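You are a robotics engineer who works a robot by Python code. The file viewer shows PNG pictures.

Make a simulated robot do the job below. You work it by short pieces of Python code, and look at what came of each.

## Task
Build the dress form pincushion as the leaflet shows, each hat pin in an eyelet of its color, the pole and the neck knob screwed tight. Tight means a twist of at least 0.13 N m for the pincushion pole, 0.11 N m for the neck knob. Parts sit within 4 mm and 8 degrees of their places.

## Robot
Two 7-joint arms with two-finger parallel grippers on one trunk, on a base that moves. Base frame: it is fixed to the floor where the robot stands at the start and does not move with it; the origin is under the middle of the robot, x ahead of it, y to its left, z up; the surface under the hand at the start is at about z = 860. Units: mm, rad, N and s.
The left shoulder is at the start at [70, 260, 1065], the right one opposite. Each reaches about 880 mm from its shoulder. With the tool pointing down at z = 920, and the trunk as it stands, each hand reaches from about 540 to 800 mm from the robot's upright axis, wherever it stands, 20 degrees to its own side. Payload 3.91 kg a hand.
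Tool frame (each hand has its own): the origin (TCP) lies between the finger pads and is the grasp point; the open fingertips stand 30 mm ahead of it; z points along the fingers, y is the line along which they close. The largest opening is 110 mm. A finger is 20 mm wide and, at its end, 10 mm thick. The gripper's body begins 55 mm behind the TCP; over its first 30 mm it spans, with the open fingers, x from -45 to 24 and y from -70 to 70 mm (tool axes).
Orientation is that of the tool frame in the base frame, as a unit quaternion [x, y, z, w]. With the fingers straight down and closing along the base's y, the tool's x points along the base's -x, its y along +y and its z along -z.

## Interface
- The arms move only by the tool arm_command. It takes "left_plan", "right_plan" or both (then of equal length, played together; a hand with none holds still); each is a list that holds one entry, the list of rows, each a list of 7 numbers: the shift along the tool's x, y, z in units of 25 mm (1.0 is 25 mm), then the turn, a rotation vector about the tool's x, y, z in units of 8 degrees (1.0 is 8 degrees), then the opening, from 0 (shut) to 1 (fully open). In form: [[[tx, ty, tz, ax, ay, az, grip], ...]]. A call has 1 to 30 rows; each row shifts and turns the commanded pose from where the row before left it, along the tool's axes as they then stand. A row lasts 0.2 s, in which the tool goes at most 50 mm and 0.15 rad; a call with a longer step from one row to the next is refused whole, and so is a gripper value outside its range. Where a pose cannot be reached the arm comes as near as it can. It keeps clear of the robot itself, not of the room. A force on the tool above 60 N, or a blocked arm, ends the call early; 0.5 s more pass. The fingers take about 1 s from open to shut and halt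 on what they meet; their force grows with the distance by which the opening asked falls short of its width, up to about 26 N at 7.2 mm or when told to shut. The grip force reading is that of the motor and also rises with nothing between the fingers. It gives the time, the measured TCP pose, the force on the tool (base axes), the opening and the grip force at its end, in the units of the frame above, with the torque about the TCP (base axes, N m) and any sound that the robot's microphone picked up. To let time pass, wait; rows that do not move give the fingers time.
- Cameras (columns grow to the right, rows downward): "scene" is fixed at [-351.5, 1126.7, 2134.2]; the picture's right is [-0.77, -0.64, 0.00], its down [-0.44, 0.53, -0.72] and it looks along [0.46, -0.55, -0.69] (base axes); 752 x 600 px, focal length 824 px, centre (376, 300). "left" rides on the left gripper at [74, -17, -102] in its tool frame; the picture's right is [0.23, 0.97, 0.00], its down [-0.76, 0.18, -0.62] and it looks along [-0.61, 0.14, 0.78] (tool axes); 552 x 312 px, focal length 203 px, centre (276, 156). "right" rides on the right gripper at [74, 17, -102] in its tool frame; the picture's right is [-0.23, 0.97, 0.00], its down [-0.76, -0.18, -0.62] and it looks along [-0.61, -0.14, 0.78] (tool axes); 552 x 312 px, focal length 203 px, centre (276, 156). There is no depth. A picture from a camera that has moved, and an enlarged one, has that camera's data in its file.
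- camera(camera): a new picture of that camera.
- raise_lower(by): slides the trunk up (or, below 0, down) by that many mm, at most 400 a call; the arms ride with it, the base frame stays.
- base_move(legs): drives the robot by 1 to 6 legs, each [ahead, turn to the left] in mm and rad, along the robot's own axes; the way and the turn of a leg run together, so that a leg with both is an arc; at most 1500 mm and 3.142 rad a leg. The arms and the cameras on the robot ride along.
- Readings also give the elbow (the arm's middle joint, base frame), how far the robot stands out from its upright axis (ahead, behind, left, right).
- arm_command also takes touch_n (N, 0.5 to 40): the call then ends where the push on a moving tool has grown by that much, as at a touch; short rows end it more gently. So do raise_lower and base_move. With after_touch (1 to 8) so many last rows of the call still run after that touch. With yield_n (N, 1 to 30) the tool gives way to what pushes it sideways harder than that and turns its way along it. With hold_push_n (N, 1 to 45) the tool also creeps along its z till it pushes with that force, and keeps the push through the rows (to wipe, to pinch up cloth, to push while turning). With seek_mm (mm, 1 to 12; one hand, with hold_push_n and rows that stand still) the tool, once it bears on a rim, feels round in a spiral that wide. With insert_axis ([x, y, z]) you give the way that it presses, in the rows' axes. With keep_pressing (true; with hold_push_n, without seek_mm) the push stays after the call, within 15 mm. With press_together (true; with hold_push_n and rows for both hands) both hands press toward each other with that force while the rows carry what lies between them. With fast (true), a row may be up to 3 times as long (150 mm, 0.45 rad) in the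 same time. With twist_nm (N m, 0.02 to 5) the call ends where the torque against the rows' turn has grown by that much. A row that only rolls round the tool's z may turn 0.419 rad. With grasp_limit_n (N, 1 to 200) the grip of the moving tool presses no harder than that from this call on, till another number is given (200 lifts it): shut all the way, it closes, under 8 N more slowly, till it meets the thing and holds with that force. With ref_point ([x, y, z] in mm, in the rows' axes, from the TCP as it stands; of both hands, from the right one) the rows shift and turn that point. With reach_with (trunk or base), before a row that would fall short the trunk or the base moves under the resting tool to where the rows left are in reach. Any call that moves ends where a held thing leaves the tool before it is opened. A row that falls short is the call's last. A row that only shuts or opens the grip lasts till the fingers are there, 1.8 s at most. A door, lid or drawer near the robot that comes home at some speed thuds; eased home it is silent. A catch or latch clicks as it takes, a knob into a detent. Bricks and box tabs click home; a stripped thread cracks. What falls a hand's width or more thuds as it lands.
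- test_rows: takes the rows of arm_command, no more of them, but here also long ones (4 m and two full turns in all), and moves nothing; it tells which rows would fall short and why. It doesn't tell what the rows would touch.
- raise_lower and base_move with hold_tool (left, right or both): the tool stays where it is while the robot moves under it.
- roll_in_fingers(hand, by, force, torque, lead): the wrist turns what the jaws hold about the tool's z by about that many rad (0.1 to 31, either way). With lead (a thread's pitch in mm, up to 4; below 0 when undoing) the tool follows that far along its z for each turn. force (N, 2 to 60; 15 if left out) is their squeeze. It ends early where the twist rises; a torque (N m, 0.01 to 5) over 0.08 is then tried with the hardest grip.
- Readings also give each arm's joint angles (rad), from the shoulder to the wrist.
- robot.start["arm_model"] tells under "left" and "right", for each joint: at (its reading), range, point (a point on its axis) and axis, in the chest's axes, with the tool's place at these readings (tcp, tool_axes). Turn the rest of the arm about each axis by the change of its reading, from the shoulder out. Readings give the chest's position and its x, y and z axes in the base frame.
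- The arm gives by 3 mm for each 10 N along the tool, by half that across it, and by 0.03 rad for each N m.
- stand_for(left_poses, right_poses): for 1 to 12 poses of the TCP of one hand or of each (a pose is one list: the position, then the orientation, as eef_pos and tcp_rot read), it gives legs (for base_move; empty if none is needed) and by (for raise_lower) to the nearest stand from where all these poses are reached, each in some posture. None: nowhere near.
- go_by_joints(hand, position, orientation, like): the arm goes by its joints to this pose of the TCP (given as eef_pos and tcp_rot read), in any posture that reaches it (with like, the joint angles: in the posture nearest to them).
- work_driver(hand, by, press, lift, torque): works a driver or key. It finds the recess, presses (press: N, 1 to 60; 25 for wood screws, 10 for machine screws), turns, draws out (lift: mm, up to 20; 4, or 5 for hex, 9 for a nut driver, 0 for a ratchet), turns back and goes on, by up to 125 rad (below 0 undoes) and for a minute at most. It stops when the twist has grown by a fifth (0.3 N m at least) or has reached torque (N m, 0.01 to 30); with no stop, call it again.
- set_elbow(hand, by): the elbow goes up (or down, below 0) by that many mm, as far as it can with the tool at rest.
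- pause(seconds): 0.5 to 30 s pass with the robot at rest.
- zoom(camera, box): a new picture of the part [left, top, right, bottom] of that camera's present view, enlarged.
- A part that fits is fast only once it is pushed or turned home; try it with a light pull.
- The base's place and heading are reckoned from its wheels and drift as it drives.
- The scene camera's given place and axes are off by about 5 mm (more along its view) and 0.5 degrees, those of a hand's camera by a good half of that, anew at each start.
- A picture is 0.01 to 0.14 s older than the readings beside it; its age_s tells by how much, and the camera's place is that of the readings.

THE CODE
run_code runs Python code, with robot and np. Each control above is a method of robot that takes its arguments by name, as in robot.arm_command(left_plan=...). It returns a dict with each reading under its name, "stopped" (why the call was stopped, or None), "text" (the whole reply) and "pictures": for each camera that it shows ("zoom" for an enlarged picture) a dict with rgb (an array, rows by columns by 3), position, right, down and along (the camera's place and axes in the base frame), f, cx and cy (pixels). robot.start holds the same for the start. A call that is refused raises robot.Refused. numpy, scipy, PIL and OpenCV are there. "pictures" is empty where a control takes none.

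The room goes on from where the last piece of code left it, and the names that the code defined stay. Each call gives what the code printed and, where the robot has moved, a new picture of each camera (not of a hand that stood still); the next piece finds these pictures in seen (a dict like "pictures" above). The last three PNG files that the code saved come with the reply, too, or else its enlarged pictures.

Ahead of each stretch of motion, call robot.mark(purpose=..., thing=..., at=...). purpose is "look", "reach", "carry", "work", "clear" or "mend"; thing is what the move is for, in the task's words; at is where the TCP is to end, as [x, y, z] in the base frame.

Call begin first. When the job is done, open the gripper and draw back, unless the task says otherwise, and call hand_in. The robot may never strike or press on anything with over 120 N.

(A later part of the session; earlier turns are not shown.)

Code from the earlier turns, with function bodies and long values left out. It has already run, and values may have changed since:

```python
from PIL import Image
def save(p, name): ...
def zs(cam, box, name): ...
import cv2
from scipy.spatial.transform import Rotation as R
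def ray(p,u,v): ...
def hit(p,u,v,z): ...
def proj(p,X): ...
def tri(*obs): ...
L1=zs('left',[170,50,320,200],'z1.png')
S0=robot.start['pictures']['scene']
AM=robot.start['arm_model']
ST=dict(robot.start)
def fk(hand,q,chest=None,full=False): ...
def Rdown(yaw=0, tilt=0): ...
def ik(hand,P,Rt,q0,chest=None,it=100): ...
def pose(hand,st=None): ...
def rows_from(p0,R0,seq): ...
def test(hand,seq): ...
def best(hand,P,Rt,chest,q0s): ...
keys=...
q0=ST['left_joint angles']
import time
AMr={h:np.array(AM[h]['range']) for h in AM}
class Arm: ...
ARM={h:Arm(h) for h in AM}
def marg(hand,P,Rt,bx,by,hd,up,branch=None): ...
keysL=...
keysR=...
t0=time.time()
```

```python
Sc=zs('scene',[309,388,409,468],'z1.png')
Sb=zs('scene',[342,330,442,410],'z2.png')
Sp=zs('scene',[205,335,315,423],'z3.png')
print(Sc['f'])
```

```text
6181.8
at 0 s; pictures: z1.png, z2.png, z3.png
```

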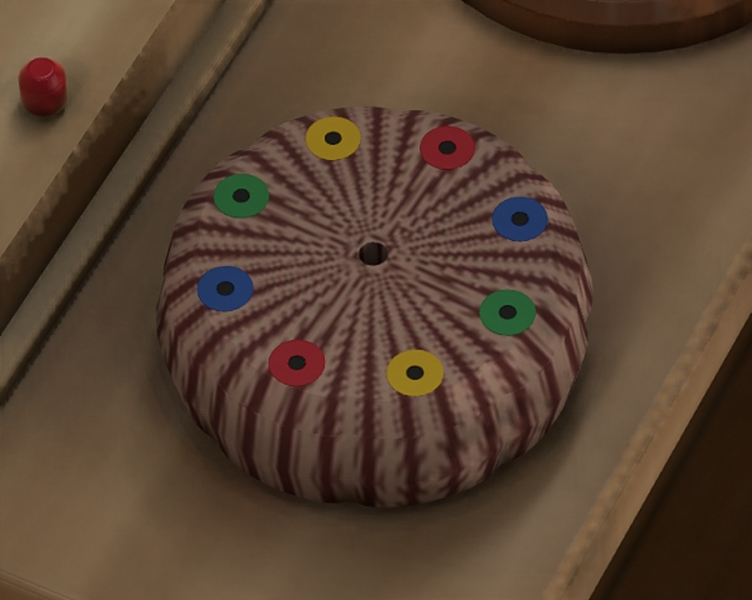

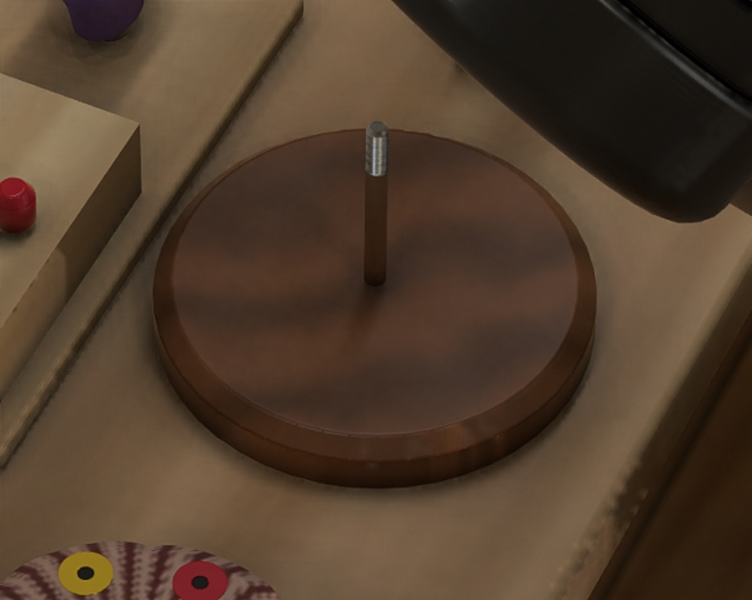

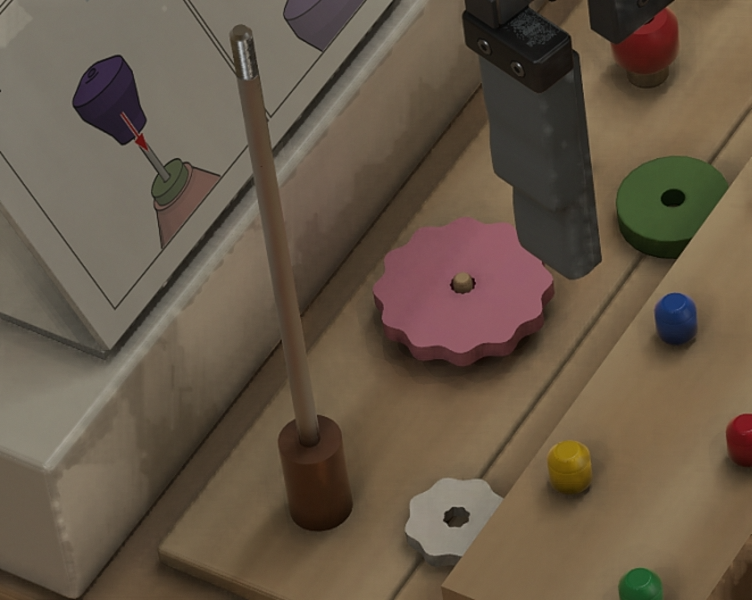

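```python
# mosaic of leaflet at 6x, rectified
def warp_to(pics,H,size):
    out=np.zeros((size[1],size[0],3),np.uint8)
    uu,vv=np.meshgrid(np.arange(size[0]),np.arange(size[1]))
    P=np.stack([uu,vv,np.ones_like(uu)],-1)@H.T; P=P[...,:2]/P[...,2:]
    for p in pics:
        k=p['f']/S0['f']
        mx=((P[...,0]-S0['cx'])*k+p['cx']).astype(np.float32);my=((P[...,1]-S0['cy'])*k+p['cy']).astype(np.float32)
        w=cv2.remap(np.asarray(p['rgb']).astype(np.uint8),mx,my,cv2.INTER_CUBIC)
        m=(mx>2)&(mx<749)&(my>2)&(my<597); out[m]=w[m]
    return out
pics=[robot.zoom(camera='scene',box=[x,y,x+125,y+100])['pictures']['zoom'] for x in (120,215) for y in (135,215,295)]
src=np.float32([[128,260],[256,141],[333,262],[221,385]]);dst=np.float32([[0,0],[1500,0],[1500,1100],[0,1100]])
H=cv2.getPerspectiveTransform(dst,src)
im=warp_to(pics,H,(1500,1100)); Image.fromarray((np.clip(im*1.4,0,255)).astype(np.uint8)).save('leaf.png')
zs('right',[410,95,490,175],'z2.png');
```

```text
at 0 s; pictures: leaf.png, z2.png
```

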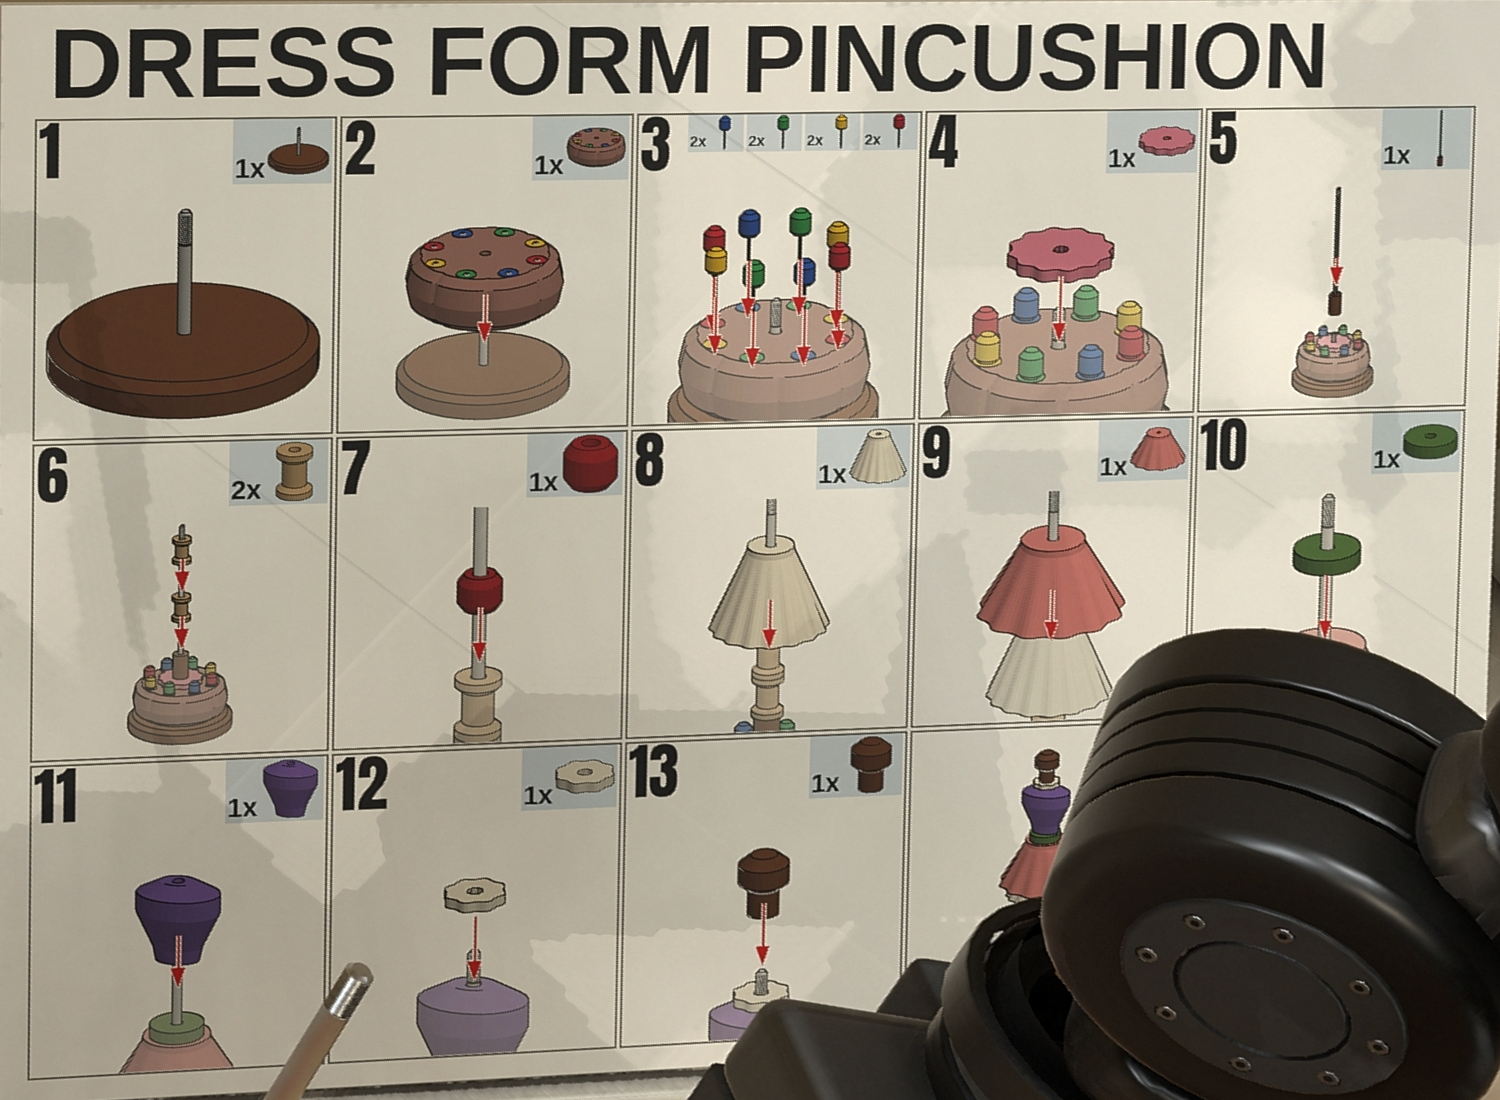

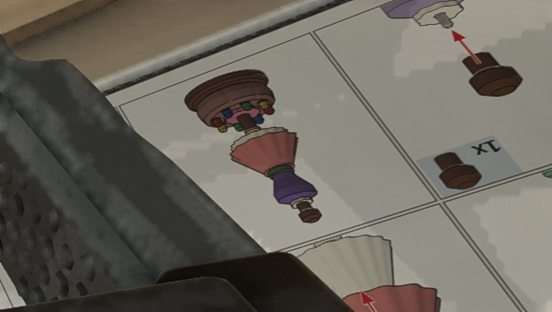

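```python
def upd(r,quiet=False):
    for k,v in r.items():
        if k not in ('pictures',): ST[k]=v
    if not quiet:
        print('t',r.get('time'),'stopped',r.get('stopped'))
        for h in ('left','right'):
            if h+'_eef_pos' in r: print(' ',h,r[h+'_eef_pos'],r[h+'_tcp_rot'],'F',r[h+'_ft_force'],'M',r[h+'_moment'],'open',r[h+'_opening'],r[h+'_grasp_force'],'q',r[h+'_joint angles'])
    return r
robot.mark(purpose='reach',thing='cushion',at=[325,425,900])
r=upd(robot.base_move(legs=[[0,0.49]],hold_tool='both')); print(r['text'])
if not r['stopped']:
    r=upd(robot.raise_lower(by=150,hold_tool='left')); print(r['text'])
```

```text
t 3.0 stopped None
  left [355.7, 472.1, 1117.4] [-0.001, 1.0, -0.002, 0.001] F [0.7, -1.1, 0.0] M [0.01, 0.01, 0.0] open 110.1 0.1 q [-0.391, 2.56, 0.661, 1.716, -1.41, 0.878, 2.084]
  right [456.9, 10.9, 1163.5] [0.0, 1.0, 0.0, -0.002] F [-0.2, -0.5, -0.2] M [-0.01, -0.03, -0.01] open 109.9 0.0 q [2.81, 0.073, -2.344, 1.665, -0.808, 1.178, -2.909]
time: 3.0
left_eef_pos: [355.7, 472.1, 1117.4]
left_tcp_rot: [-0.001, 1.0, -0.002, 0.001]
left_ft_force: [0.7, -1.1, 0.0]
left_moment: [0.01, 0.01, 0.0]
left_opening: 110.1
left_grasp_force: 0.1
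left_joint angles: [-0.391, 2.56, 0.661, 1.716, -1.41, 0.878, 2.084]
left_elbow: [103.2, 492.8, 1358.7]
right_eef_pos: [456.9, 10.9, 1163.5]
right_tcp_rot: [0.0, 1.0, 0.0, -0.002]
right_ft_force: [-0.2, -0.5, -0.2]
right_moment: [-0.01, -0.03, -0.01]
right_opening: 109.9
right_grasp_force: 0.0
right_joint angles: [2.81, 0.073, -2.344, 1.665, -0.808, 1.178, -2.909]
right_elbow: [273.4, -204.8, 1415.1]
trunk travel left (down, up): [-575.0, 365.0]
robot x, y, heading: [-0.1, 0.3, 0.247]
stands out: [512.0, 284.0, 535.0, 334.0]
chest position: [-0.3, 0.5, 1063.8]
chest axes: [[0.9706, 0.2406, -0.0001], [-0.2406, 0.9706, -0.0003], [0.0, 0.0003, 1.0]]
cut short: leg 1
t 6.0 stopped None
  left [356.0, 472.1, 1117.0] [0.0, 1.0, -0.002, 0.001] F [0.5, -0.7, 0.8] M [0.0, 0.0, -0.04] open 110.1 0.1 q [-0.621, 2.379, 0.698, 2.005, -1.183, 0.525, 2.382]
  right [456.7, 10.7, 1312.0] [-0.001, 1.0, 0.0, -0.002] F [-1.4, 0.0, -0.6] M [0.01, 0.0, 0.01] open 109.9 0.0 q [2.81, 0.073, -2.346, 1.667, -0.805, 1.176, -2.908]
time: 6.0
left_eef_pos: [356.0, 472.1, 1117.0]
left_tcp_rot: [0.0, 1.0, -0.002, 0.001]
left_ft_force: [0.5, -0.7, 0.8]
left_moment: [0.0, 0.0, -0.04]
left_opening: 110.1
left_grasp_force: 0.1
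left_joint angles: [-0.621, 2.379, 0.698, 2.005, -1.183, 0.525, 2.382]
left_elbow: [127.0, 556.3, 1433.4]
right_eef_pos: [456.7, 10.7, 1312.0]
right_tcp_rot: [-0.001, 1.0, 0.0, -0.002]
right_ft_force: [-1.4, 0.0, -0.6]
right_moment: [0.01, 0.0, 0.01]
right_opening: 109.9
right_grasp_force: 0.0
right_joint angles: [2.81, 0.073, -2.346, 1.667, -0.805, 1.176, -2.908]
right_elbow: [272.3, -206.0, 1565.2]
trunk travel left (down, up): [-725.0, 215.0]
robot x, y, heading: [-0.1, 0.3, 0.247]
stands out: [510.0, 284.0, 590.0, 334.0]
chest position: [0.7, -0.9, 1215.2]
chest axes: [[0.9707, 0.2402, -0.0002], [-0.2402, 0.9707, -0.0002], [0.0001, 0.0002, 1.0]]
at 6 s; pictures: scene, right
```

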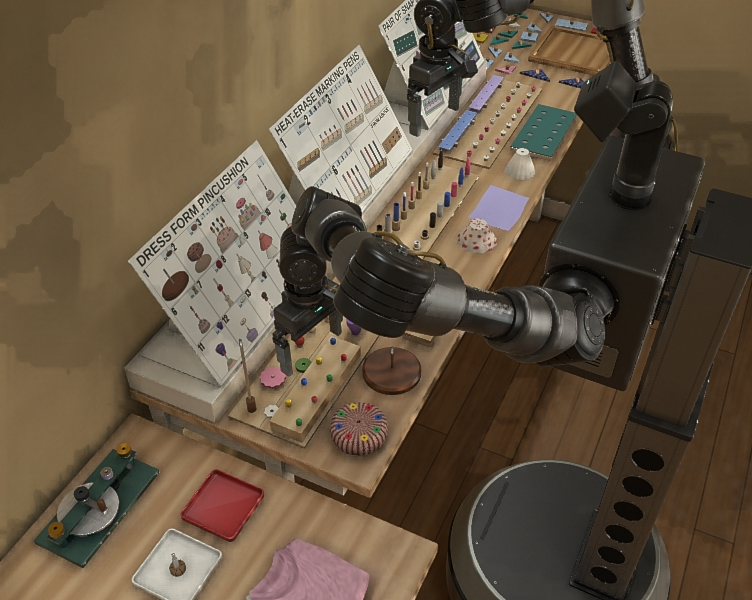

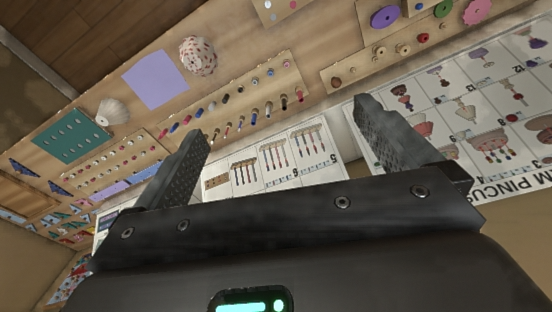

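```python
for hd in (14,21,28):
    Rb=R.from_euler('z',hd,degrees=True).as_matrix()
    for hand,P in (('left',[356,472,1117]),('right',[457,11,1312])):
        q,e=ik(hand,Rb.T@(np.array(P)-[0,0,1215]),Rb.T@Rdown(0),ST[hand+'_joint angles'],[0,0,0])
        o=best(hand,Rb.T@(np.array(P)-[0,0,1215]),Rb.T@Rdown(0),[0,0,0],[ST[hand+'_joint angles']])
        print(hd,hand,q,round(e,4),o)
L1b=zs('left',[170,50,320,200],'z1.png')
print(L1b['position'],L1['position'])
```

```text
14 left [-0.63  2.39  0.7   2.   -1.18  0.52  2.38] 0.0001 (np.float64(0.209944197119877), array([-0.67,  2.36,  0.78,  2.  , -1.25,  0.51,  2.37]))
14 right [ 2.81  0.07 -2.34  1.67 -0.81  1.17 -2.9 ] 0.0 (np.float64(0.13380289719433458), array([ 2.83,  0.06, -2.39,  1.68, -0.71,  1.18, -2.86]))
21 left [-0.73  2.55  0.77  1.88 -1.11  0.56  2.35] 0.0 (np.float64(0.09665441853349943), array([-0.88,  2.47,  1.04,  1.86, -1.36,  0.49,  2.29]))
21 right [ 2.86  0.18 -2.38  1.78 -0.86  1.14 -2.86] 0.0 (np.float64(0.11735964563243106), array([ 2.85,  0.19, -2.35,  1.78, -0.9 ,  1.13, -2.88]))
28 left [-1.04  2.57  1.27  1.74 -1.47  0.43  2.21] 0.0443 None
28 right [ 2.93  0.29 -2.42  1.89 -0.92  1.11 -2.83] 0.0 (np.float64(0.1017624131854844), array([ 2.87,  0.34, -2.3 ,  1.87, -1.1 ,  1.08, -2.89]))
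[ 281.2  455.5 1221.6] [ 281.8  455.6 1220.9]
at 6 s; pictures: z1.png
```

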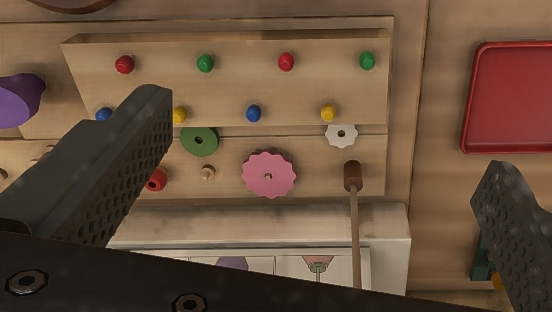

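```python
keysL={'cush':[320,425,900],'base':[360,262,915],'pin':[370,500,920],'pole':[500,505,1070],'pink':[509,439,900],'mid':[345,262,1050],'top':[345,262,1200],'bead':[535,336,900],'sp':[541,240,900],'knob':[590,130,900]}
for hd in (14,21,28):
    Rb=R.from_euler('z',hd,degrees=True).as_matrix()
    print('heading',hd)
    for k,P in keysL.items():
        Q,m=ARM['left'].sols(Rb.T@(np.array(P,float)-[0,0,1215]),Rb.T@Rdown(0),n=200)
        s=''
        for nm,sel in (('A',Q[:,4]<-0.3),('B',Q[:,4]>=-0.3)):
            if sel.any():
                i=np.argmax(m[sel]); s+=f' {nm} {m[sel][i]:.2f} {Q[sel][i]}'
        print('  ',k,s)
```

```text
heading 14
   cush  A 0.31 [ 1.82  0.86 -2.16  2.18 -1.15 -0.09  2.58] B 0.10 [ 1.99 -0.25  2.47  2.19  0.71 -0.05  2.75]
   base  A 0.33 [ 1.81  0.38 -2.07  2.19 -1.11 -0.04  3.06]
   pin  A 0.32 [ 1.91  0.89 -2.24  1.88 -1.13  0.09  2.27] B 0.21 [ 1.98 -0.15  2.35  1.91  0.78  0.17  2.8 ]
   pole  A 0.22 [ 2.12  0.52 -2.35  1.32 -1.22  0.57  2.04] B 0.25 [ 2.1  -0.15  2.24  1.36  1.11  0.63 -2.99]
   pink  A 0.35 [ 1.74  0.5  -2.14  1.38 -1.12  0.24  2.21] B 0.13 [ 1.84 -0.27  2.38  1.43  0.87  0.35 -3.  ]
   mid  A 0.21 [ 2.08  0.46 -1.86  2.31 -1.23  0.3  -3.12]
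   top  A 0.37 [ 2.59  0.42 -2.06  2.15 -1.04  0.76  3.03]
   bead  A 0.39 [ 1.75  0.29 -2.16  1.37 -1.07  0.27  2.43]
   sp  A 0.39 [ 1.76  0.09 -2.18  1.37 -1.02  0.3   2.63]
   knob  A 0.16 [ 1.64 -0.24 -2.08  0.84 -1.21  0.4   2.47] B 0.01 [ 0.8  -0.35 -0.35  1.14  0.05 -2.    0.2 ]
heading 21
   cush  A 0.37 [ 1.83  0.67 -2.19  2.07 -1.07 -0.03  2.53] B 0.02 [ 2.01 -0.38  2.54  2.08  0.7   0.02  2.84]
   base  A 0.45 [ 1.85  0.22 -2.12  2.06 -1.02  0.02  2.98]
   pin  A 0.36 [ 1.86  0.69 -2.19  1.76 -1.11  0.14  2.23] B 0.13 [ 1.96 -0.27  2.4   1.79  0.8   0.23  2.9 ]
   pole  A 0.24 [ 2.04  0.31 -2.32  1.12 -1.23  0.66  1.95] B 0.19 [ 2.07 -0.19  2.37  1.16  1.11  0.72 -2.87]
   pink  A 0.34 [ 1.74  0.27 -2.23  1.21 -1.05  0.36  2.18] B 0.06 [ 1.84 -0.32  2.51  1.27  0.8   0.47 -2.95]
   mid  A 0.33 [ 2.12  0.31 -1.93  2.18 -1.13  0.33  3.06]
   top  A 0.43 [ 2.53  0.3  -2.01  2.03 -1.04  0.76  2.94]
   bead  A 0.39 [ 1.72  0.09 -2.17  1.17 -1.08  0.36  2.34]
   sp  A 0.32 [ 1.69 -0.08 -2.09  1.14 -1.14  0.33  2.46]
   knob 
heading 28
   cush  A 0.40 [ 1.81  0.5  -2.15  1.94 -1.06  0.03  2.47]
   base  A 0.45 [ 1.85  0.08 -2.11  1.94 -0.99  0.09  2.89]
   pin  A 0.38 [ 1.83  0.5  -2.18  1.62 -1.08  0.21  2.18] B 0.03 [ 1.96 -0.37  2.46  1.66  0.81  0.3   2.98]
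   pole  A 0.12 [ 2.    0.06 -2.44  0.89 -1.16  0.85  1.9 ] B 0.14 [ 1.96 -0.21  2.38  0.78  1.32  0.77 -2.57]
   pink  A 0.34 [ 1.68  0.06 -2.18  0.93 -1.13  0.43  2.02] B 0.00 [ 1.79 -0.38  2.56  1.06  0.81  0.59 -2.87]
   mid  A 0.46 [ 2.17  0.14 -2.01  2.05 -1.    0.37  2.97] B 0.00 [ 2.51 -0.15 -2.57  2.08 -0.25  0.44  3.1 ]
   top  A 0.46 [ 2.5   0.17 -2.    1.91 -1.    0.78  2.85] B 0.00 [ 2.82 -0.08 -2.57  1.95 -0.17  0.87  3.09]
   bead  A 0.28 [ 1.65 -0.13 -2.11  0.87 -1.19  0.41  2.13] B 0.01 [ 0.82 -0.27 -0.24  1.15 -0.02 -2.   -0.11]
   sp  A 0.11 [ 1.59 -0.29 -1.94  0.76 -1.32  0.28  2.16] B 0.01 [ 0.79 -0.39 -0.38  1.14  0.03 -1.99  0.01]
   knob
at 6 s; pictures: none, as the robot has not moved
```

```python
for hd,cz in ((14,1115),(14,1215),(14,1315),(21,1215)):
    Rb=R.from_euler('z',hd,degrees=True).as_matrix()
    print('heading',hd,cz)
    for k,P in keysL.items():
        Q,m=ARM['left'].sols(Rb.T@(np.array(P,float)-[0,0,cz]),Rb.T@Rdown(0),n=300)
        s=''
        for nm,sel in (('C',Q[:,1]>1.57),):
            if sel.any():
                i=np.argmax(m[sel]); s+=f' {nm} {m[sel][i]:.2f} {Q[sel][i]}'
        print('  ',k,s)
for yaw in (0,-30):
  print(test('left',[([310,425,1000],Rdown(yaw)),([320,425,900],Rdown(yaw)),([320,425,980],Rdown(yaw)),([370,262,980],Rdown(yaw)),([370,262,910],Rdown(yaw)),([345,262,1200],Rdown(yaw))]))
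```

```text
heading 14 1115
   cush  C 0.20 [-0.86  2.37  0.7   2.26 -1.01  0.17  2.65]
   base 
   pin  C 0.22 [-0.84  2.35  0.64  1.94 -1.06  0.32  2.33]
   pole 
   pink 
   mid 
   top 
   bead 
   sp 
   knob 
heading 14 1215
   cush  C 0.08 [-1.07  2.48  0.49  2.19 -0.74 -0.06  2.61]
   base 
   pin  C 0.13 [-1.02  2.43  0.45  1.91 -0.76  0.17  2.36]
   pole  C 0.00 [-1.14  2.57  1.09  1.24 -1.47  0.41  1.93]
   pink 
   mid 
   top 
   bead 
   sp 
   knob 
heading 14 1315
   cush 
   base 
   pin 
   pole 
   pink 
   mid 
   top 
   bead 
   sp 
   knob 
heading 21 1215
   cush 
   base 
   pin  C 0.01 [-1.14  2.55  0.66  1.79 -0.86  0.21  2.31]
   pole 
   pink 
   mid 
   top 
   bead 
   sp 
   knob 
left hand would fall short: row 4, 5, 6 (row 4: joint 1, 2 at its end (1 is at the shoulder); short by 63.0 mm and 0.0 rad; another posture of the arm reaches the last pose; with reach_with the robot looks for a place from which the rows are in reach)
left hand would fall short: row 4, 5, 6 (row 4: joint 1, 2 at its end (1 is at the shoulder); short by 62.0 mm and 0.0 rad; another posture of the arm reaches the last pose; with reach_with the robot looks for a place from which the rows are in reach)
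at 6 s; pictures: scene
```

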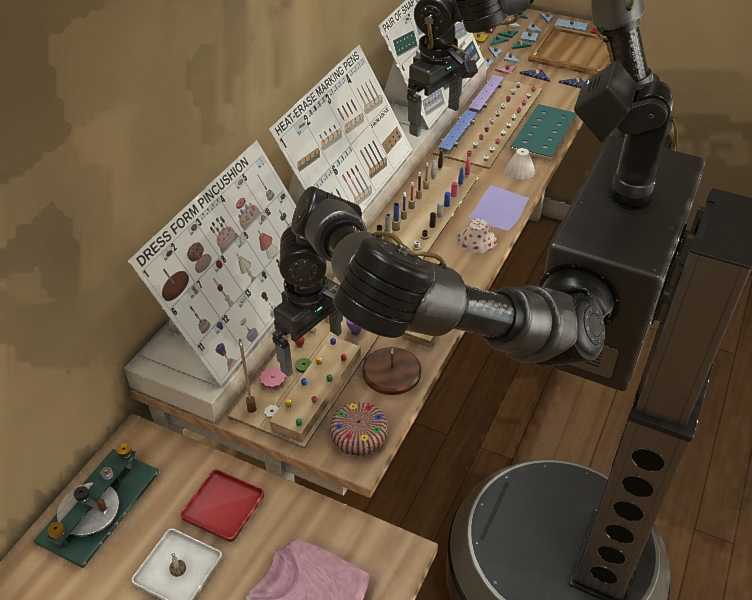

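```python
def chestRT():
    return np.array(ST['chest position']),np.array(ST['chest axes']).T
def fkw(hand,Q):
    c,Rc=chestRT(); p,Rm,pts,axs=ARM[hand].fkb(np.atleast_2d(np.array(Q,float)))
    return p@Rc.T+c, Rc@Rm, pts@Rc.T+c
def solsw(hand,P,Rt,n=200):
    c,Rc=chestRT(); return ARM[hand].sols(Rc.T@(np.array(P,float)-c),Rc.T@Rt,n=n)
q0=np.array(ST['left_joint angles'])
print(fkw('left',q0)[0])
for P in ([270,430,1080],[220,480,1120]):
    Q,m=solsw('left',P,Rdown(0)); sel=(Q[:,4]<-0.3)&(Q[:,1]<1.57); q1=Q[sel][np.argmax(m[sel])]
    print(P,q1,m[sel].max())
    s=np.linspace(0,1,11)[:,None]; p,Rm,pts=fkw('left',q0+(q1-q0)*s)
    for i in range(11): print('  ',p[i],'z',Rm[i][:,2],'elbow',pts[i,3],'wrist',pts[i,5])
print('pole top', tri((Sp,241,35),(L1b,357,286)), hit(Sp,320,505,868))
```

```text
[[ 355.44  470.92 1118.09]]
[270, 430, 1080] [ 2.46  0.95 -2.22  2.42 -1.29  0.4   2.69] 0.09677531331225486
   [ 355.44  470.92 1118.09] z [-0.   -0.01 -1.  ] elbow [ 127.93  552.77 1435.17] wrist [ 355.4   472.02 1308.08]
   [ 296.74  542.25 1139.33] z [ 0.07  0.   -1.  ] elbow [  35.54  574.35 1437.95] wrist [ 282.67  541.49 1328.81]
   [ 241.94  576.95 1128.93] z [ 0.14 -0.06 -0.99] elbow [ -41.3   592.45 1407.1 ] wrist [ 214.65  588.11 1316.63]
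   [ 210.59  577.72 1096.31] z [ 0.21 -0.17 -0.96] elbow [ -89.62  608.66 1353.48] wrist [ 170.85  610.36 1279.22]
   [ 208.26  551.47 1059.25] z [ 0.25 -0.31 -0.92] elbow [-102.92  623.57 1292.8 ] wrist [ 160.36  609.57 1233.69]
   [ 226.6   507.97 1032.71] z [ 0.25 -0.43 -0.87] elbow [ -82.73  636.43 1241.81] wrist [ 178.94  589.16 1197.75]
   [ 251.04  459.1  1022.12] z [ 0.2  -0.5  -0.84] elbow [ -38.04  645.35 1214.38] wrist [ 212.95  554.58 1181.9 ]
   [ 269.83  417.69 1024.32] z [ 0.12 -0.5  -0.86] elbow [  17.01  647.77 1218.39] wrist [ 246.89  513.23 1186.94]
   [ 278.75  395.4  1034.22] z [ 0.05 -0.41 -0.91] elbow [  66.54  641.07 1254.22] wrist [ 269.92  473.76 1207.07]
   [ 278.83  399.5  1051.17] z [ 0.01 -0.24 -0.97] elbow [  96.4   623.26 1315.17] wrist [ 277.77  444.31 1235.8 ]
   [ 269.99  429.99 1079.97] z [ 0.  0. -1.] elbow [  96.83  593.36 1389.16] wrist [ 269.93  430.01 1269.97]
[220, 480, 1120] [ 2.85  1.07 -2.49  2.41 -1.38  0.54  2.46] 0.07516756351142462
   [ 355.44  470.92 1118.09] z [-0.   -0.01 -1.  ] elbow [ 127.93  552.77 1435.17] wrist [ 355.4   472.02 1308.08]
   [ 290.85  546.45 1148.46] z [ 0.07  0.02 -1.  ] elbow [  28.69  570.16 1444.38] wrist [ 277.03  543.04 1337.93]
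   [ 228.78  582.95 1143.17] z [ 0.14 -0.04 -0.99] elbow [ -55.24  585.11 1415.23] wrist [ 201.54  591.3  1331.02]
   [ 192.37  584.3  1112.12] z [ 0.21 -0.16 -0.96] elbow [-108.69  599.78 1360.37] wrist [ 151.84  615.42 1295.12]
   [ 187.98  559.1  1075.74] z [ 0.26 -0.31 -0.92] elbow [-124.64  614.93 1298.14] wrist [ 138.7   617.19 1249.79]
   [ 205.67  518.67 1050.81] z [ 0.26 -0.43 -0.87] elbow [-105.88  629.59 1247.65] wrist [ 156.99  600.47 1215.25]
   [ 229.01  475.96 1042.89] z [ 0.2  -0.5  -0.84] elbow [ -64.02  641.3  1223.67] wrist [ 190.8   571.05 1202.88]
   [ 245.6   443.96 1048.53] z [ 0.12 -0.49 -0.86] elbow [ -16.04  646.87 1233.01] wrist [ 222.79  536.64 1212.81]
   [ 250.7   432.86 1063.19] z [ 0.05 -0.38 -0.92] elbow [  20.29  643.23 1273.14] wrist [ 241.22  505.85 1238.35]
   [ 243.27  446.46 1086.48] z [ 0.01 -0.21 -0.98] elbow [  30.72  628.26 1333.37] wrist [ 240.94  485.9  1272.32]
   [ 219.99  479.98 1119.97] z [ 0.  0. -1.] elbow [   7.59  601.25 1397.66] wrist [ 219.93  480.01 1309.97]
pole top (array([ 478.  ,  505.89, 1052.28]), [14.3, 14.3]) [486.76 503.46 868.  ]
at 6 s; pictures: none, as the robot has not moved
```

```python
robot.mark(purpose='reach',thing='cushion',at=[319,420,900])
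r=upd(robot.base_move(legs=[[0,0.21]],hold_tool='right')); print(r['text'][-60:])
P=[290,432,1045];Rt=Rdown(-15)
Q,m=solsw('left',P,Rt); sel=(Q[:,4]<-0.3)&(Q[:,1]<1.57); q1=Q[sel][np.argmax(m[sel])]
q0=np.array(ST['left_joint angles']); print(q1,m[sel].max())
s=np.linspace(0,1,11)[:,None]; p,Rm,pts=fkw('left',q0+(q1-q0)*s)
print(p)
if p[:,2].min()>990 and p[:,0].max()<380:
    r=upd(robot.go_by_joints(hand='left',position=P,orientation=list(R.from_matrix(Rt).as_quat()),like=[float(x) for x in q1])); print(r['text'][-80:])
```

```text
t 8.8 stopped None
  left [250.7, 534.7, 1118.2] [-0.102, 0.995, -0.003, 0.0] F [-0.2, 0.0, 0.0] M [0.06, -0.04, 0.0] open 110.1 0.1 q [-0.616, 2.382, 0.693, 2.007, -1.178, 0.527, 2.384]
  right [458.1, 9.1, 1313.7] [0.002, 1.0, 0.001, -0.006] F [0.4, 0.1, -0.4] M [-0.02, -0.02, -0.03] open 109.9 0.0 q [2.911, 0.258, -2.423, 1.854, -0.888, 1.133, -2.838]
0.0001], [-0.4336, 0.9011, -0.0003], [-0.0001, 0.0003, 1.0]]
[ 2.25  0.61 -2.23  2.16 -1.08  0.32  2.31] 0.331295105728441
[[ 251.17  532.9  1119.03]
 [ 184.01  596.31 1130.43]
 [ 131.72  621.79 1108.12]
 [ 114.47  614.72 1064.91]
 [ 134.97  582.06 1021.69]
 [ 179.52  531.53  994.42]
 [ 227.68  473.19  986.58]
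 [ 263.82  420.61  991.17]
 [ 283.46  389.4  1000.15]
 [ 290.84  392.16 1014.12]
 [ 290.01  432.   1044.98]]
at 9 s; pictures: scene, left
```

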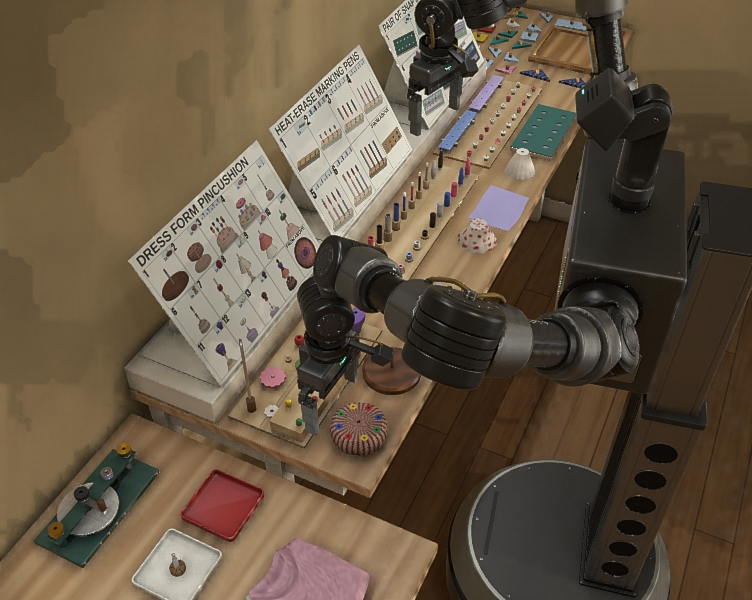

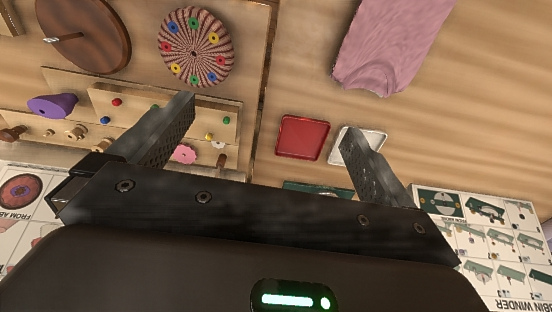

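```python
pics=[robot.zoom(camera='scene',box=[x,y,x+125,y+100])['pictures']['zoom'] for x in (225,) for y in (150,230)]
H2=H@np.array([[.5,0,900],[0,.5,400],[0,0,1]])
im=warp_to(pics,H2,(1240,1400)); Image.fromarray((np.clip(im*1.4,0,255)).astype(np.uint8)).resize((930,1050)).save('leaf.png')
zs('left',[130,75,222,127],'z2.png');zs('left',[310,110,402,162],'z3.png');
```

```text
at 9 s; pictures: leaf.png, z2.png, z3.png
```

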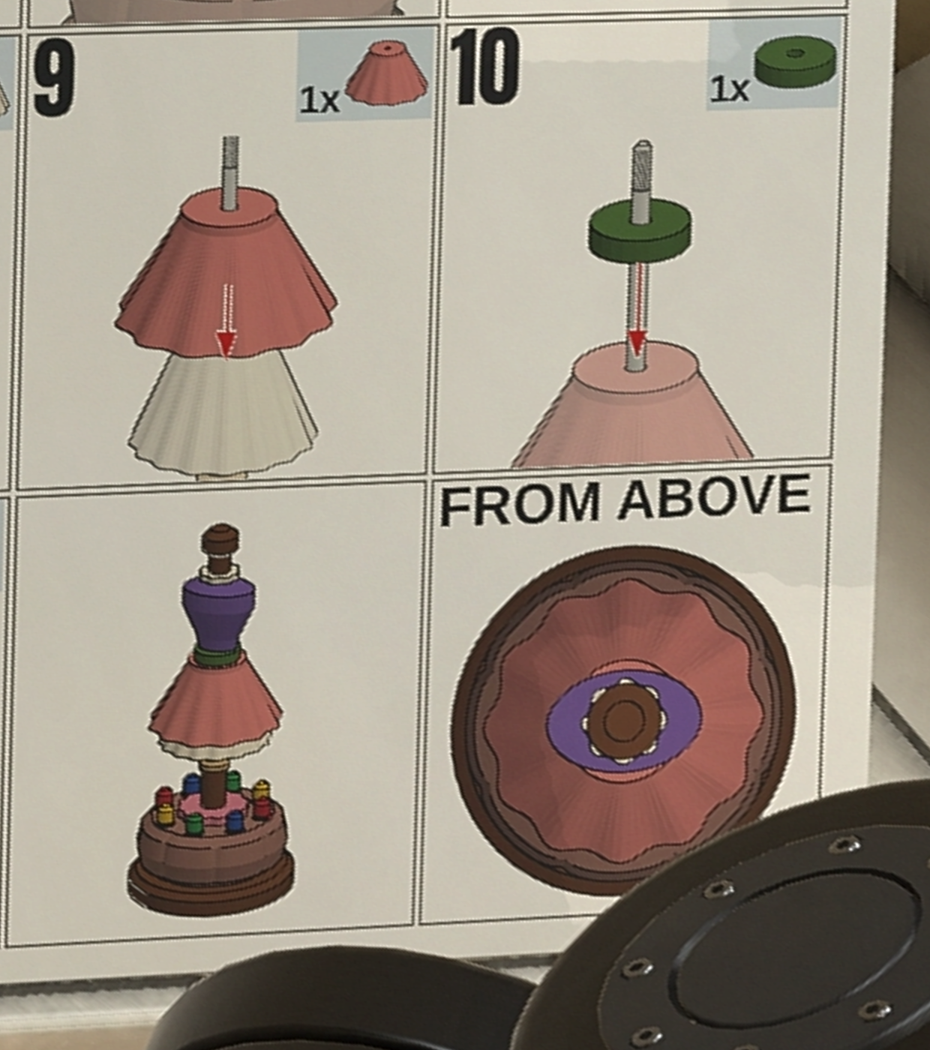

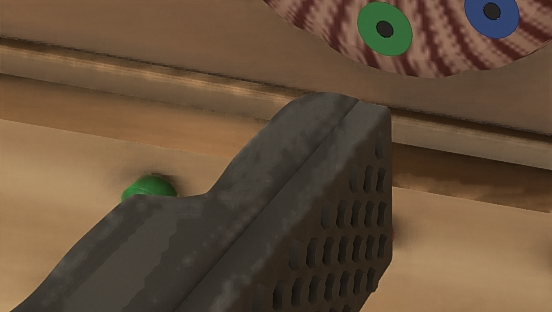

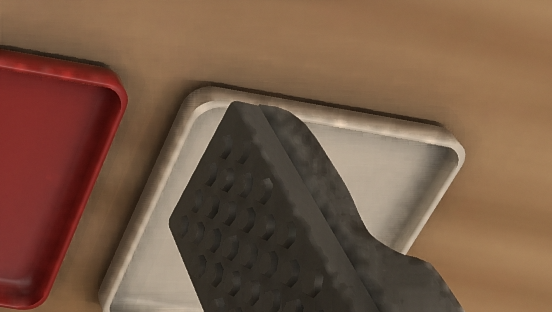

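```python
from scipy import ndimage as ndi
OBS=[]   # dict(cam,name,pos,Rc,ab,view)
def campose(p): return np.array(p['position'],float),np.stack([p['right'],p['down'],p['along']],1).astype(float)
CAL={'left':np.zeros(6),'right':np.zeros(6),'scene':np.zeros(6)}
def corr(p,cam):
    o,Rc=campose(p);c=CAL[cam];R2=Rc@R.from_rotvec(c[3:]).as_matrix()
    q=dict(p);q['position']=o+Rc@c[:3];q['right'],q['down'],q['along']=R2.T;q['raw']=p;q['cam']=cam;return q
def view(cam): return corr(robot.camera(camera=cam)['pictures'][cam],cam)
def grab(cam,X,full=None,k=6):
    full=full or view(cam);u,v=proj(full,X);Hh,W=full['rgb'].shape[:2];w,h=W/k,Hh/k
    l=int(np.clip(u-w/2,0,W-w));t=int(np.clip(v-h/2,0,Hh-h))
    return corr(robot.zoom(camera=cam,box=[l,t,int(round(l+w)),int(round(t+h))])['pictures']['zoom'],cam)
def rect(p,X,half,res=0.1,ax=((0,-1,0),(-1,0,0))):
    n=int(2*half/res);g=(np.arange(n)-(n-1)/2)*res
    P=np.array(X,float)+g[None,:,None]*np.array(ax[0])+g[:,None,None]*np.array(ax[1])
    uv=proj(p,P)-0.5
    return cv2.remap(np.asarray(p['rgb']).astype(np.uint8),uv[...,0].astype(np.float32),uv[...,1].astype(np.float32),cv2.INTER_LINEAR,borderValue=(255,0,255)),P
def addobs(p,name,u,v,tag,w=1):
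    o,Rc=campose(p['raw']);OBS.append(dict(cam=p['cam'],name=name,pos=o,Rc=Rc,ab=np.array([(u-p['cx'])/p['f'],(v-p['cy'])/p['f']]),view=tag,w=w))
def sheet(ims,name,cols=5,sz=200):
    ims=[cv2.resize(i,(sz,sz)) for i in ims]
    while len(ims)%cols: ims.append(np.zeros((sz,sz,3),np.uint8))
    Image.fromarray(np.vstack([np.hstack(ims[i:i+cols]) for i in range(0,len(ims),cols)])).save(name)
def colmask(im,col):
    h=cv2.cvtColor(im,cv2.COLOR_RGB2HSV).astype(int);Hh,S,V=h[...,0],h[...,1],h[...,2]
    return {'r':((Hh<5)|(Hh>168))&(S>150)&(V>55),'y':(Hh>17)&(Hh<34)&(S>165)&(V>60),'g':(Hh>45)&(Hh<85)&(S>80)&(V>35),'b':(Hh>100)&(Hh<122)&(S>90)&(V>45)}[col]
def find_eye(p,X,col,half=14):
    im,P=rect(p,X,half);m=ndi.binary_opening(colmask(im,col),iterations=2)
    m=ndi.binary_opening(ndi.binary_fill_holes(m),iterations=12)
    lab,n=ndi.label(m)
    if n==0: return None,im
    i=1+np.argmax([(lab==j+1).sum() for j in range(n)]);m=lab==i
    c=P[m].mean(0);v=im.max(2).astype(float)
    d=np.linalg.norm(P-c,axis=2);ring=np.median(v[(d>3.5)&(d<5.5)]);core=np.median(v[d<1.2])
    hm=(v<(ring+core)/2)&(d<3.6);lab,n=ndi.label(hm)
    if n==0: return None,im
    hm=ndi.binary_fill_holes(lab==1+np.argmax([(lab==j+1).sum() for j in range(n)]))
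    c=P[hm].mean(0);im=im.copy();im[hm^ndi.binary_erosion(hm)]=255
    return (c,2*np.sqrt(hm.sum()*.01/np.pi),2*np.sqrt(m.sum()*.01/np.pi)),im
def eyes(cam,guess,tag,add=True):
    full=view(cam);ims=[];out={}
    for nm,X in guess.items():
        u,v=proj(full,X)
        if not(4<u<full['rgb'].shape[1]-4 and 4<v<full['rgb'].shape[0]-4): continue
        p=grab(cam,X,full);f,im=find_eye(p,X,nm[-2]);ims.append(im)
        if f and 3<f[1]<6 and 11.5<f[2]<16.5:
            out[nm]=f[0]
            if add: addobs(p,nm,*proj(p,f[0]),tag)
        print(nm,None if f is None else (f[0],round(f[1],1),round(f[2],1)))
    return out,ims
F=view('left')
g={'e_r1':(194,24),'e_b1':(173,26),'e_r2':(172,47),'e_y2':(176,69),'e_g2':(194,81),'e_b2':(212,77),'e_r3':(219,58),'e_y1':(213,38)}
Z=zs('left',[140,0,250,95],'z1.png')
```

```text
at 9 s; pictures: z1.png
```

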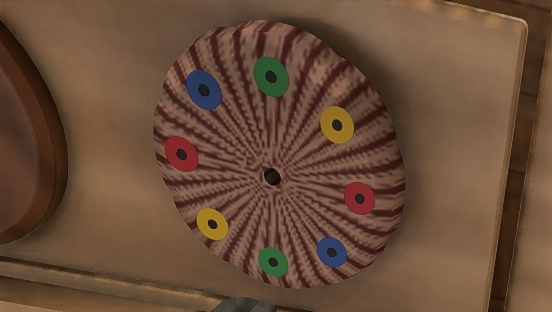

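```python
g={'e_b1':(204,90),'e_g1':(271,77),'e_y1':(337,125),'e_r1':(359,199),'e_b2':(332,252),'e_g2':(273,262),'e_y2':(212,224),'e_r2':(181,154)}
guess={k:hit(Z,*v,897) for k,v in g.items()}
E1,ims=eyes('left',guess,'v1'); sheet(ims,'z1.png',4)
A1=corr(zs('left',[20,15,112,67],'z2.png'),'left')
A2=corr(zs('left',[10,90,102,142],'z3.png'),'left')
FULL1=view('left')
P=[290,432,1080];Rt=Rdown(-15)
Q,m=solsw('left',P,Rt); sel=(Q[:,4]<-0.3)&(Q[:,1]<1.57); q1=Q[sel][np.argmax(m[sel])]
q0=np.array(ST['left_joint angles']); 
s=np.linspace(0,1,11)[:,None]; p,Rm,pts=fkw('left',q0+(q1-q0)*s)
print(q1,p[:,2].min())
if p[:,2].min()>1000 and p[:,0].max()<380:
    r=upd(robot.go_by_joints(hand='left',position=P,orientation=[float(x) for x in R.from_matrix(Rt).as_quat()],like=[float(x) for x in q1])); print(r['text'][-80:])
```

```text
e_b1 (array([275.15, 388.63, 897.  ]), np.float64(4.5), np.float64(13.8))
e_g1 (array([258.61, 413.11, 897.  ]), np.float64(4.5), np.float64(13.9))
e_y1 (array([264.17, 442.07, 897.  ]), np.float64(4.4), np.float64(14.1))
e_r1 (array([288.6 , 458.58, 897.  ]), np.float64(4.4), np.float64(14.2))
e_b2 (array([317.6 , 452.98, 897.  ]), np.float64(4.5), np.float64(13.7))
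e_g2 (array([334.18, 428.5 , 897.  ]), np.float64(4.5), np.float64(13.9))
e_y2 (array([328.59, 399.51, 897.  ]), np.float64(4.3), np.float64(14.1))
e_r2 (array([304.14, 382.99, 897.  ]), np.float64(4.4), np.float64(14.4))
[ 2.29  0.63 -2.15  2.14 -1.16  0.41  2.29] 1007.726340122483
Traceback (most recent call last):
  File "code24", line 14, in <module>
    r=upd(robot.go_by_joints(hand='left',position=P,orientation=[float(x) for x in R.from_matrix(Rt).as_quat()],like=[float(x) for x in q1])); print(r['text'][-80:])
          ~~~~~~~~~~~~~~~~~~^^^^^^^^^^^^^^^^^^^^^^^^^^^^^^^^^^^^^^^^^^^^^^^^^^^^^^^^^^^^^^^^^^^^^^^^^^^^^^^^^^^^^^^^^^^^^^^^^^^^^^^^^^^^^^^^
Refused: it found no way there; nothing moved
at 9 s; pictures: scene, z1.png, z2.png, z3.png
```

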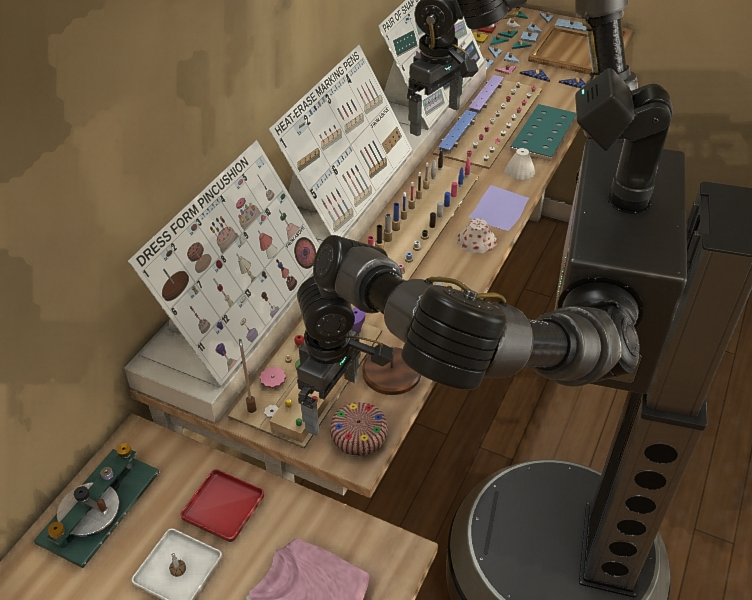

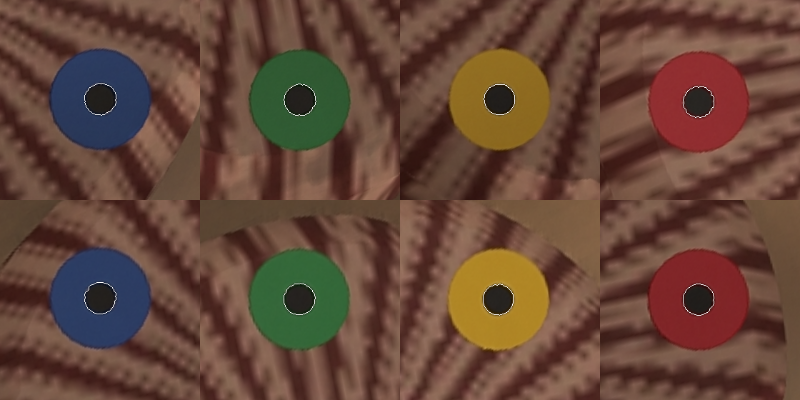

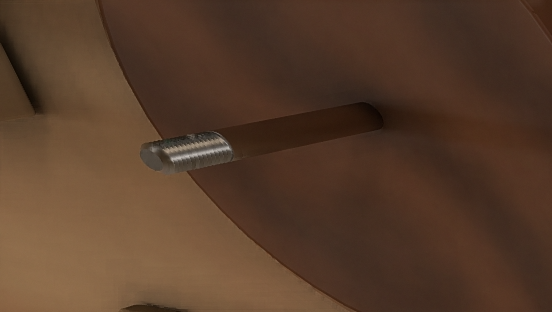

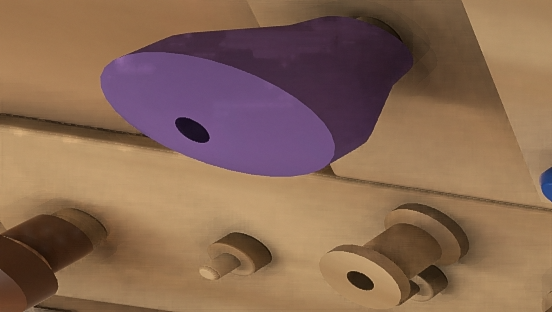

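```python
s=np.linspace(0,1,21)[:,None];res=[]
corn=np.array([[x,y,z] for x in(-10,10) for y in(-65,65) for z in (30,)]+[[74,-17,-80],[-45,70,-55],[-45,-70,-55]])
p00=fkw('left',q0)[0][0]
for P in ([290,432,1020],[290,432,1050],[290,432,1080],[270,470,1050],[250,450,1040],[300,470,1050]):
  for yaw in (-40,-15,10):
    Q,m=solsw('left',P,Rdown(yaw),n=300); sel=(Q[:,4]<0)&(Q[:,1]<1.57)&(m>0.05)
    for q1,mm in zip(Q[sel],m[sel]):
        p,Rm,pts=fkw('left',q0+(q1-q0)*s)
        d=np.array(P)-p00;tt=np.clip((p-p00)@d/(d@d),0,1);dev=np.linalg.norm(p-p00-tt[:,None]*d,axis=1).max()
        low=(p[:,None,:]+np.einsum('nij,kj->nki',Rm,corn))[...,2].min()
        res.append((P,yaw,min(P[2],p00[2])-p[:,2].min(),dev,low,mm,q1))
import itertools
for key,gr in itertools.groupby(res,key=lambda r:(r[0],r[1])):
    gr=sorted(gr,key=lambda r:r[2]);r=gr[0];print(key,'sink %.0f dev %.0f low %.0f m %.2f'%r[2:6],r[6])
```

```text
([290, 432, 1020], -40) sink 49 dev 173 low 907 m 0.35 [ 2.17  0.62 -2.22  2.16 -1.08  0.25  1.87]
([290, 432, 1020], -15) sink 49 dev 174 low 906 m 0.35 [ 2.16  0.62 -2.2   2.16 -1.1   0.25  2.31]
([290, 432, 1020], 10) sink 49 dev 174 low 906 m 0.35 [ 2.16  0.62 -2.19  2.16 -1.11  0.25  2.74]
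([290, 432, 1050], -40) sink 60 dev 174 low 928 m 0.18 [ 2.12  0.67 -2.    2.15 -1.28  0.31  1.85]
([290, 432, 1050], -15) sink 60 dev 174 low 927 m 0.18 [ 2.12  0.67 -2.    2.15 -1.28  0.31  2.29]
([290, 432, 1050], 10) sink 60 dev 174 low 927 m 0.17 [ 2.11  0.68 -1.99  2.15 -1.29  0.31  2.72]
([290, 432, 1080], -40) sink 72 dev 172 low 946 m 0.06 [ 2.11  0.69 -1.87  2.13 -1.4   0.38  1.83]
([290, 432, 1080], -15) sink 72 dev 172 low 945 m 0.06 [ 2.11  0.69 -1.86  2.13 -1.4   0.38  2.27]
([290, 432, 1080], 10) sink 72 dev 172 low 945 m 0.06 [ 2.11  0.69 -1.86  2.13 -1.41  0.38  2.7 ]
([270, 470, 1050], -40) sink 61 dev 187 low 931 m 0.06 [ 2.07  0.8  -1.91  2.14 -1.41  0.3   1.73]
([270, 470, 1050], -15) sink 61 dev 185 low 928 m 0.10 [ 2.1   0.79 -1.97  2.14 -1.37  0.3   2.16]
([270, 470, 1050], 10) sink 61 dev 186 low 928 m 0.10 [ 2.1   0.79 -1.96  2.14 -1.37  0.3   2.6 ]
([250, 450, 1040], -40) sink 50 dev 182 low 932 m 0.08 [ 2.06  0.81 -1.9   2.26 -1.38  0.27  1.84]
([250, 450, 1040], -15) sink 50 dev 182 low 930 m 0.10 [ 2.08  0.81 -1.93  2.26 -1.36  0.27  2.28]
([250, 450, 1040], 10) sink 50 dev 183 low 931 m 0.05 [ 2.03  0.82 -1.86  2.26 -1.42  0.27  2.71]
([300, 470, 1050], -40) sink 68 dev 188 low 922 m 0.07 [ 2.04  0.73 -1.92  2.03 -1.4   0.3   1.68]
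([300, 470, 1050], -15) sink 68 dev 187 low 920 m 0.08 [ 2.06  0.73 -1.94  2.03 -1.38  0.3   2.12]
([300, 470, 1050], 10) sink 68 dev 187 low 920 m 0.09 [ 2.06  0.73 -1.94  2.03 -1.38  0.31  2.56]
at 9 s; pictures: none, as the robot has not moved
```

```python
P=[250,448,1033];Rt=Rdown(-15);res=[]
Q,m=solsw('left',P,Rt,n=600); sel=(Q[:,4]<0)&(Q[:,1]<1.57)&(m>0.08)
for q1,mm in zip(Q[sel],m[sel]):
    p,Rm,pts=fkw('left',q0+(q1-q0)*s)
    low=(p[:,None,:]+np.einsum('nij,kj->nki',Rm,corn))[...,2].min()
    res.append((P[2]-p[:,2].min(),low,mm,q1))
res.sort(key=lambda r:-r[1]);print(res[0]);q1=res[0][3]
if res[0][1]>920:
    r=upd(robot.go_by_joints(hand='left',position=P,orientation=[float(x) for x in R.from_matrix(Rt).as_quat()],like=[float(x) for x in q1])); print(r['text'][-80:])
```

```text
(np.float64(47.66396377048352), np.float64(925.3644307241683), np.float64(0.10880988359577426), array([ 2.06,  0.8 , -1.93,  2.26, -1.36,  0.25,  2.29]))
t 14.5 stopped None
  left [250.6, 447.4, 1033.9] [0.131, 0.991, 0.001, -0.001] F [-0.7, 0.0, 0.3] M [-0.02, 0.01, -0.03] open 110.1 0.1 q [2.119, 0.78, -2.028, 2.264, -1.285, 0.257, 2.293]
  right [458.4, 8.8, 1313.6] [0.004, 1.0, 0.001, -0.005] F [-1.0, 0.1, 0.6] M [-0.02, -0.02, 0.01] open 109.9 0.1 q [2.911, 0.26, -2.423, 1.854, -0.888, 1.133, -2.838]
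axes: [[0.9012, 0.4335, -0.0002], [-0.4335, 0.9012, 0.0], [0.0002, 0.0001, 1.0]]
at 15 s; pictures: scene, left
```

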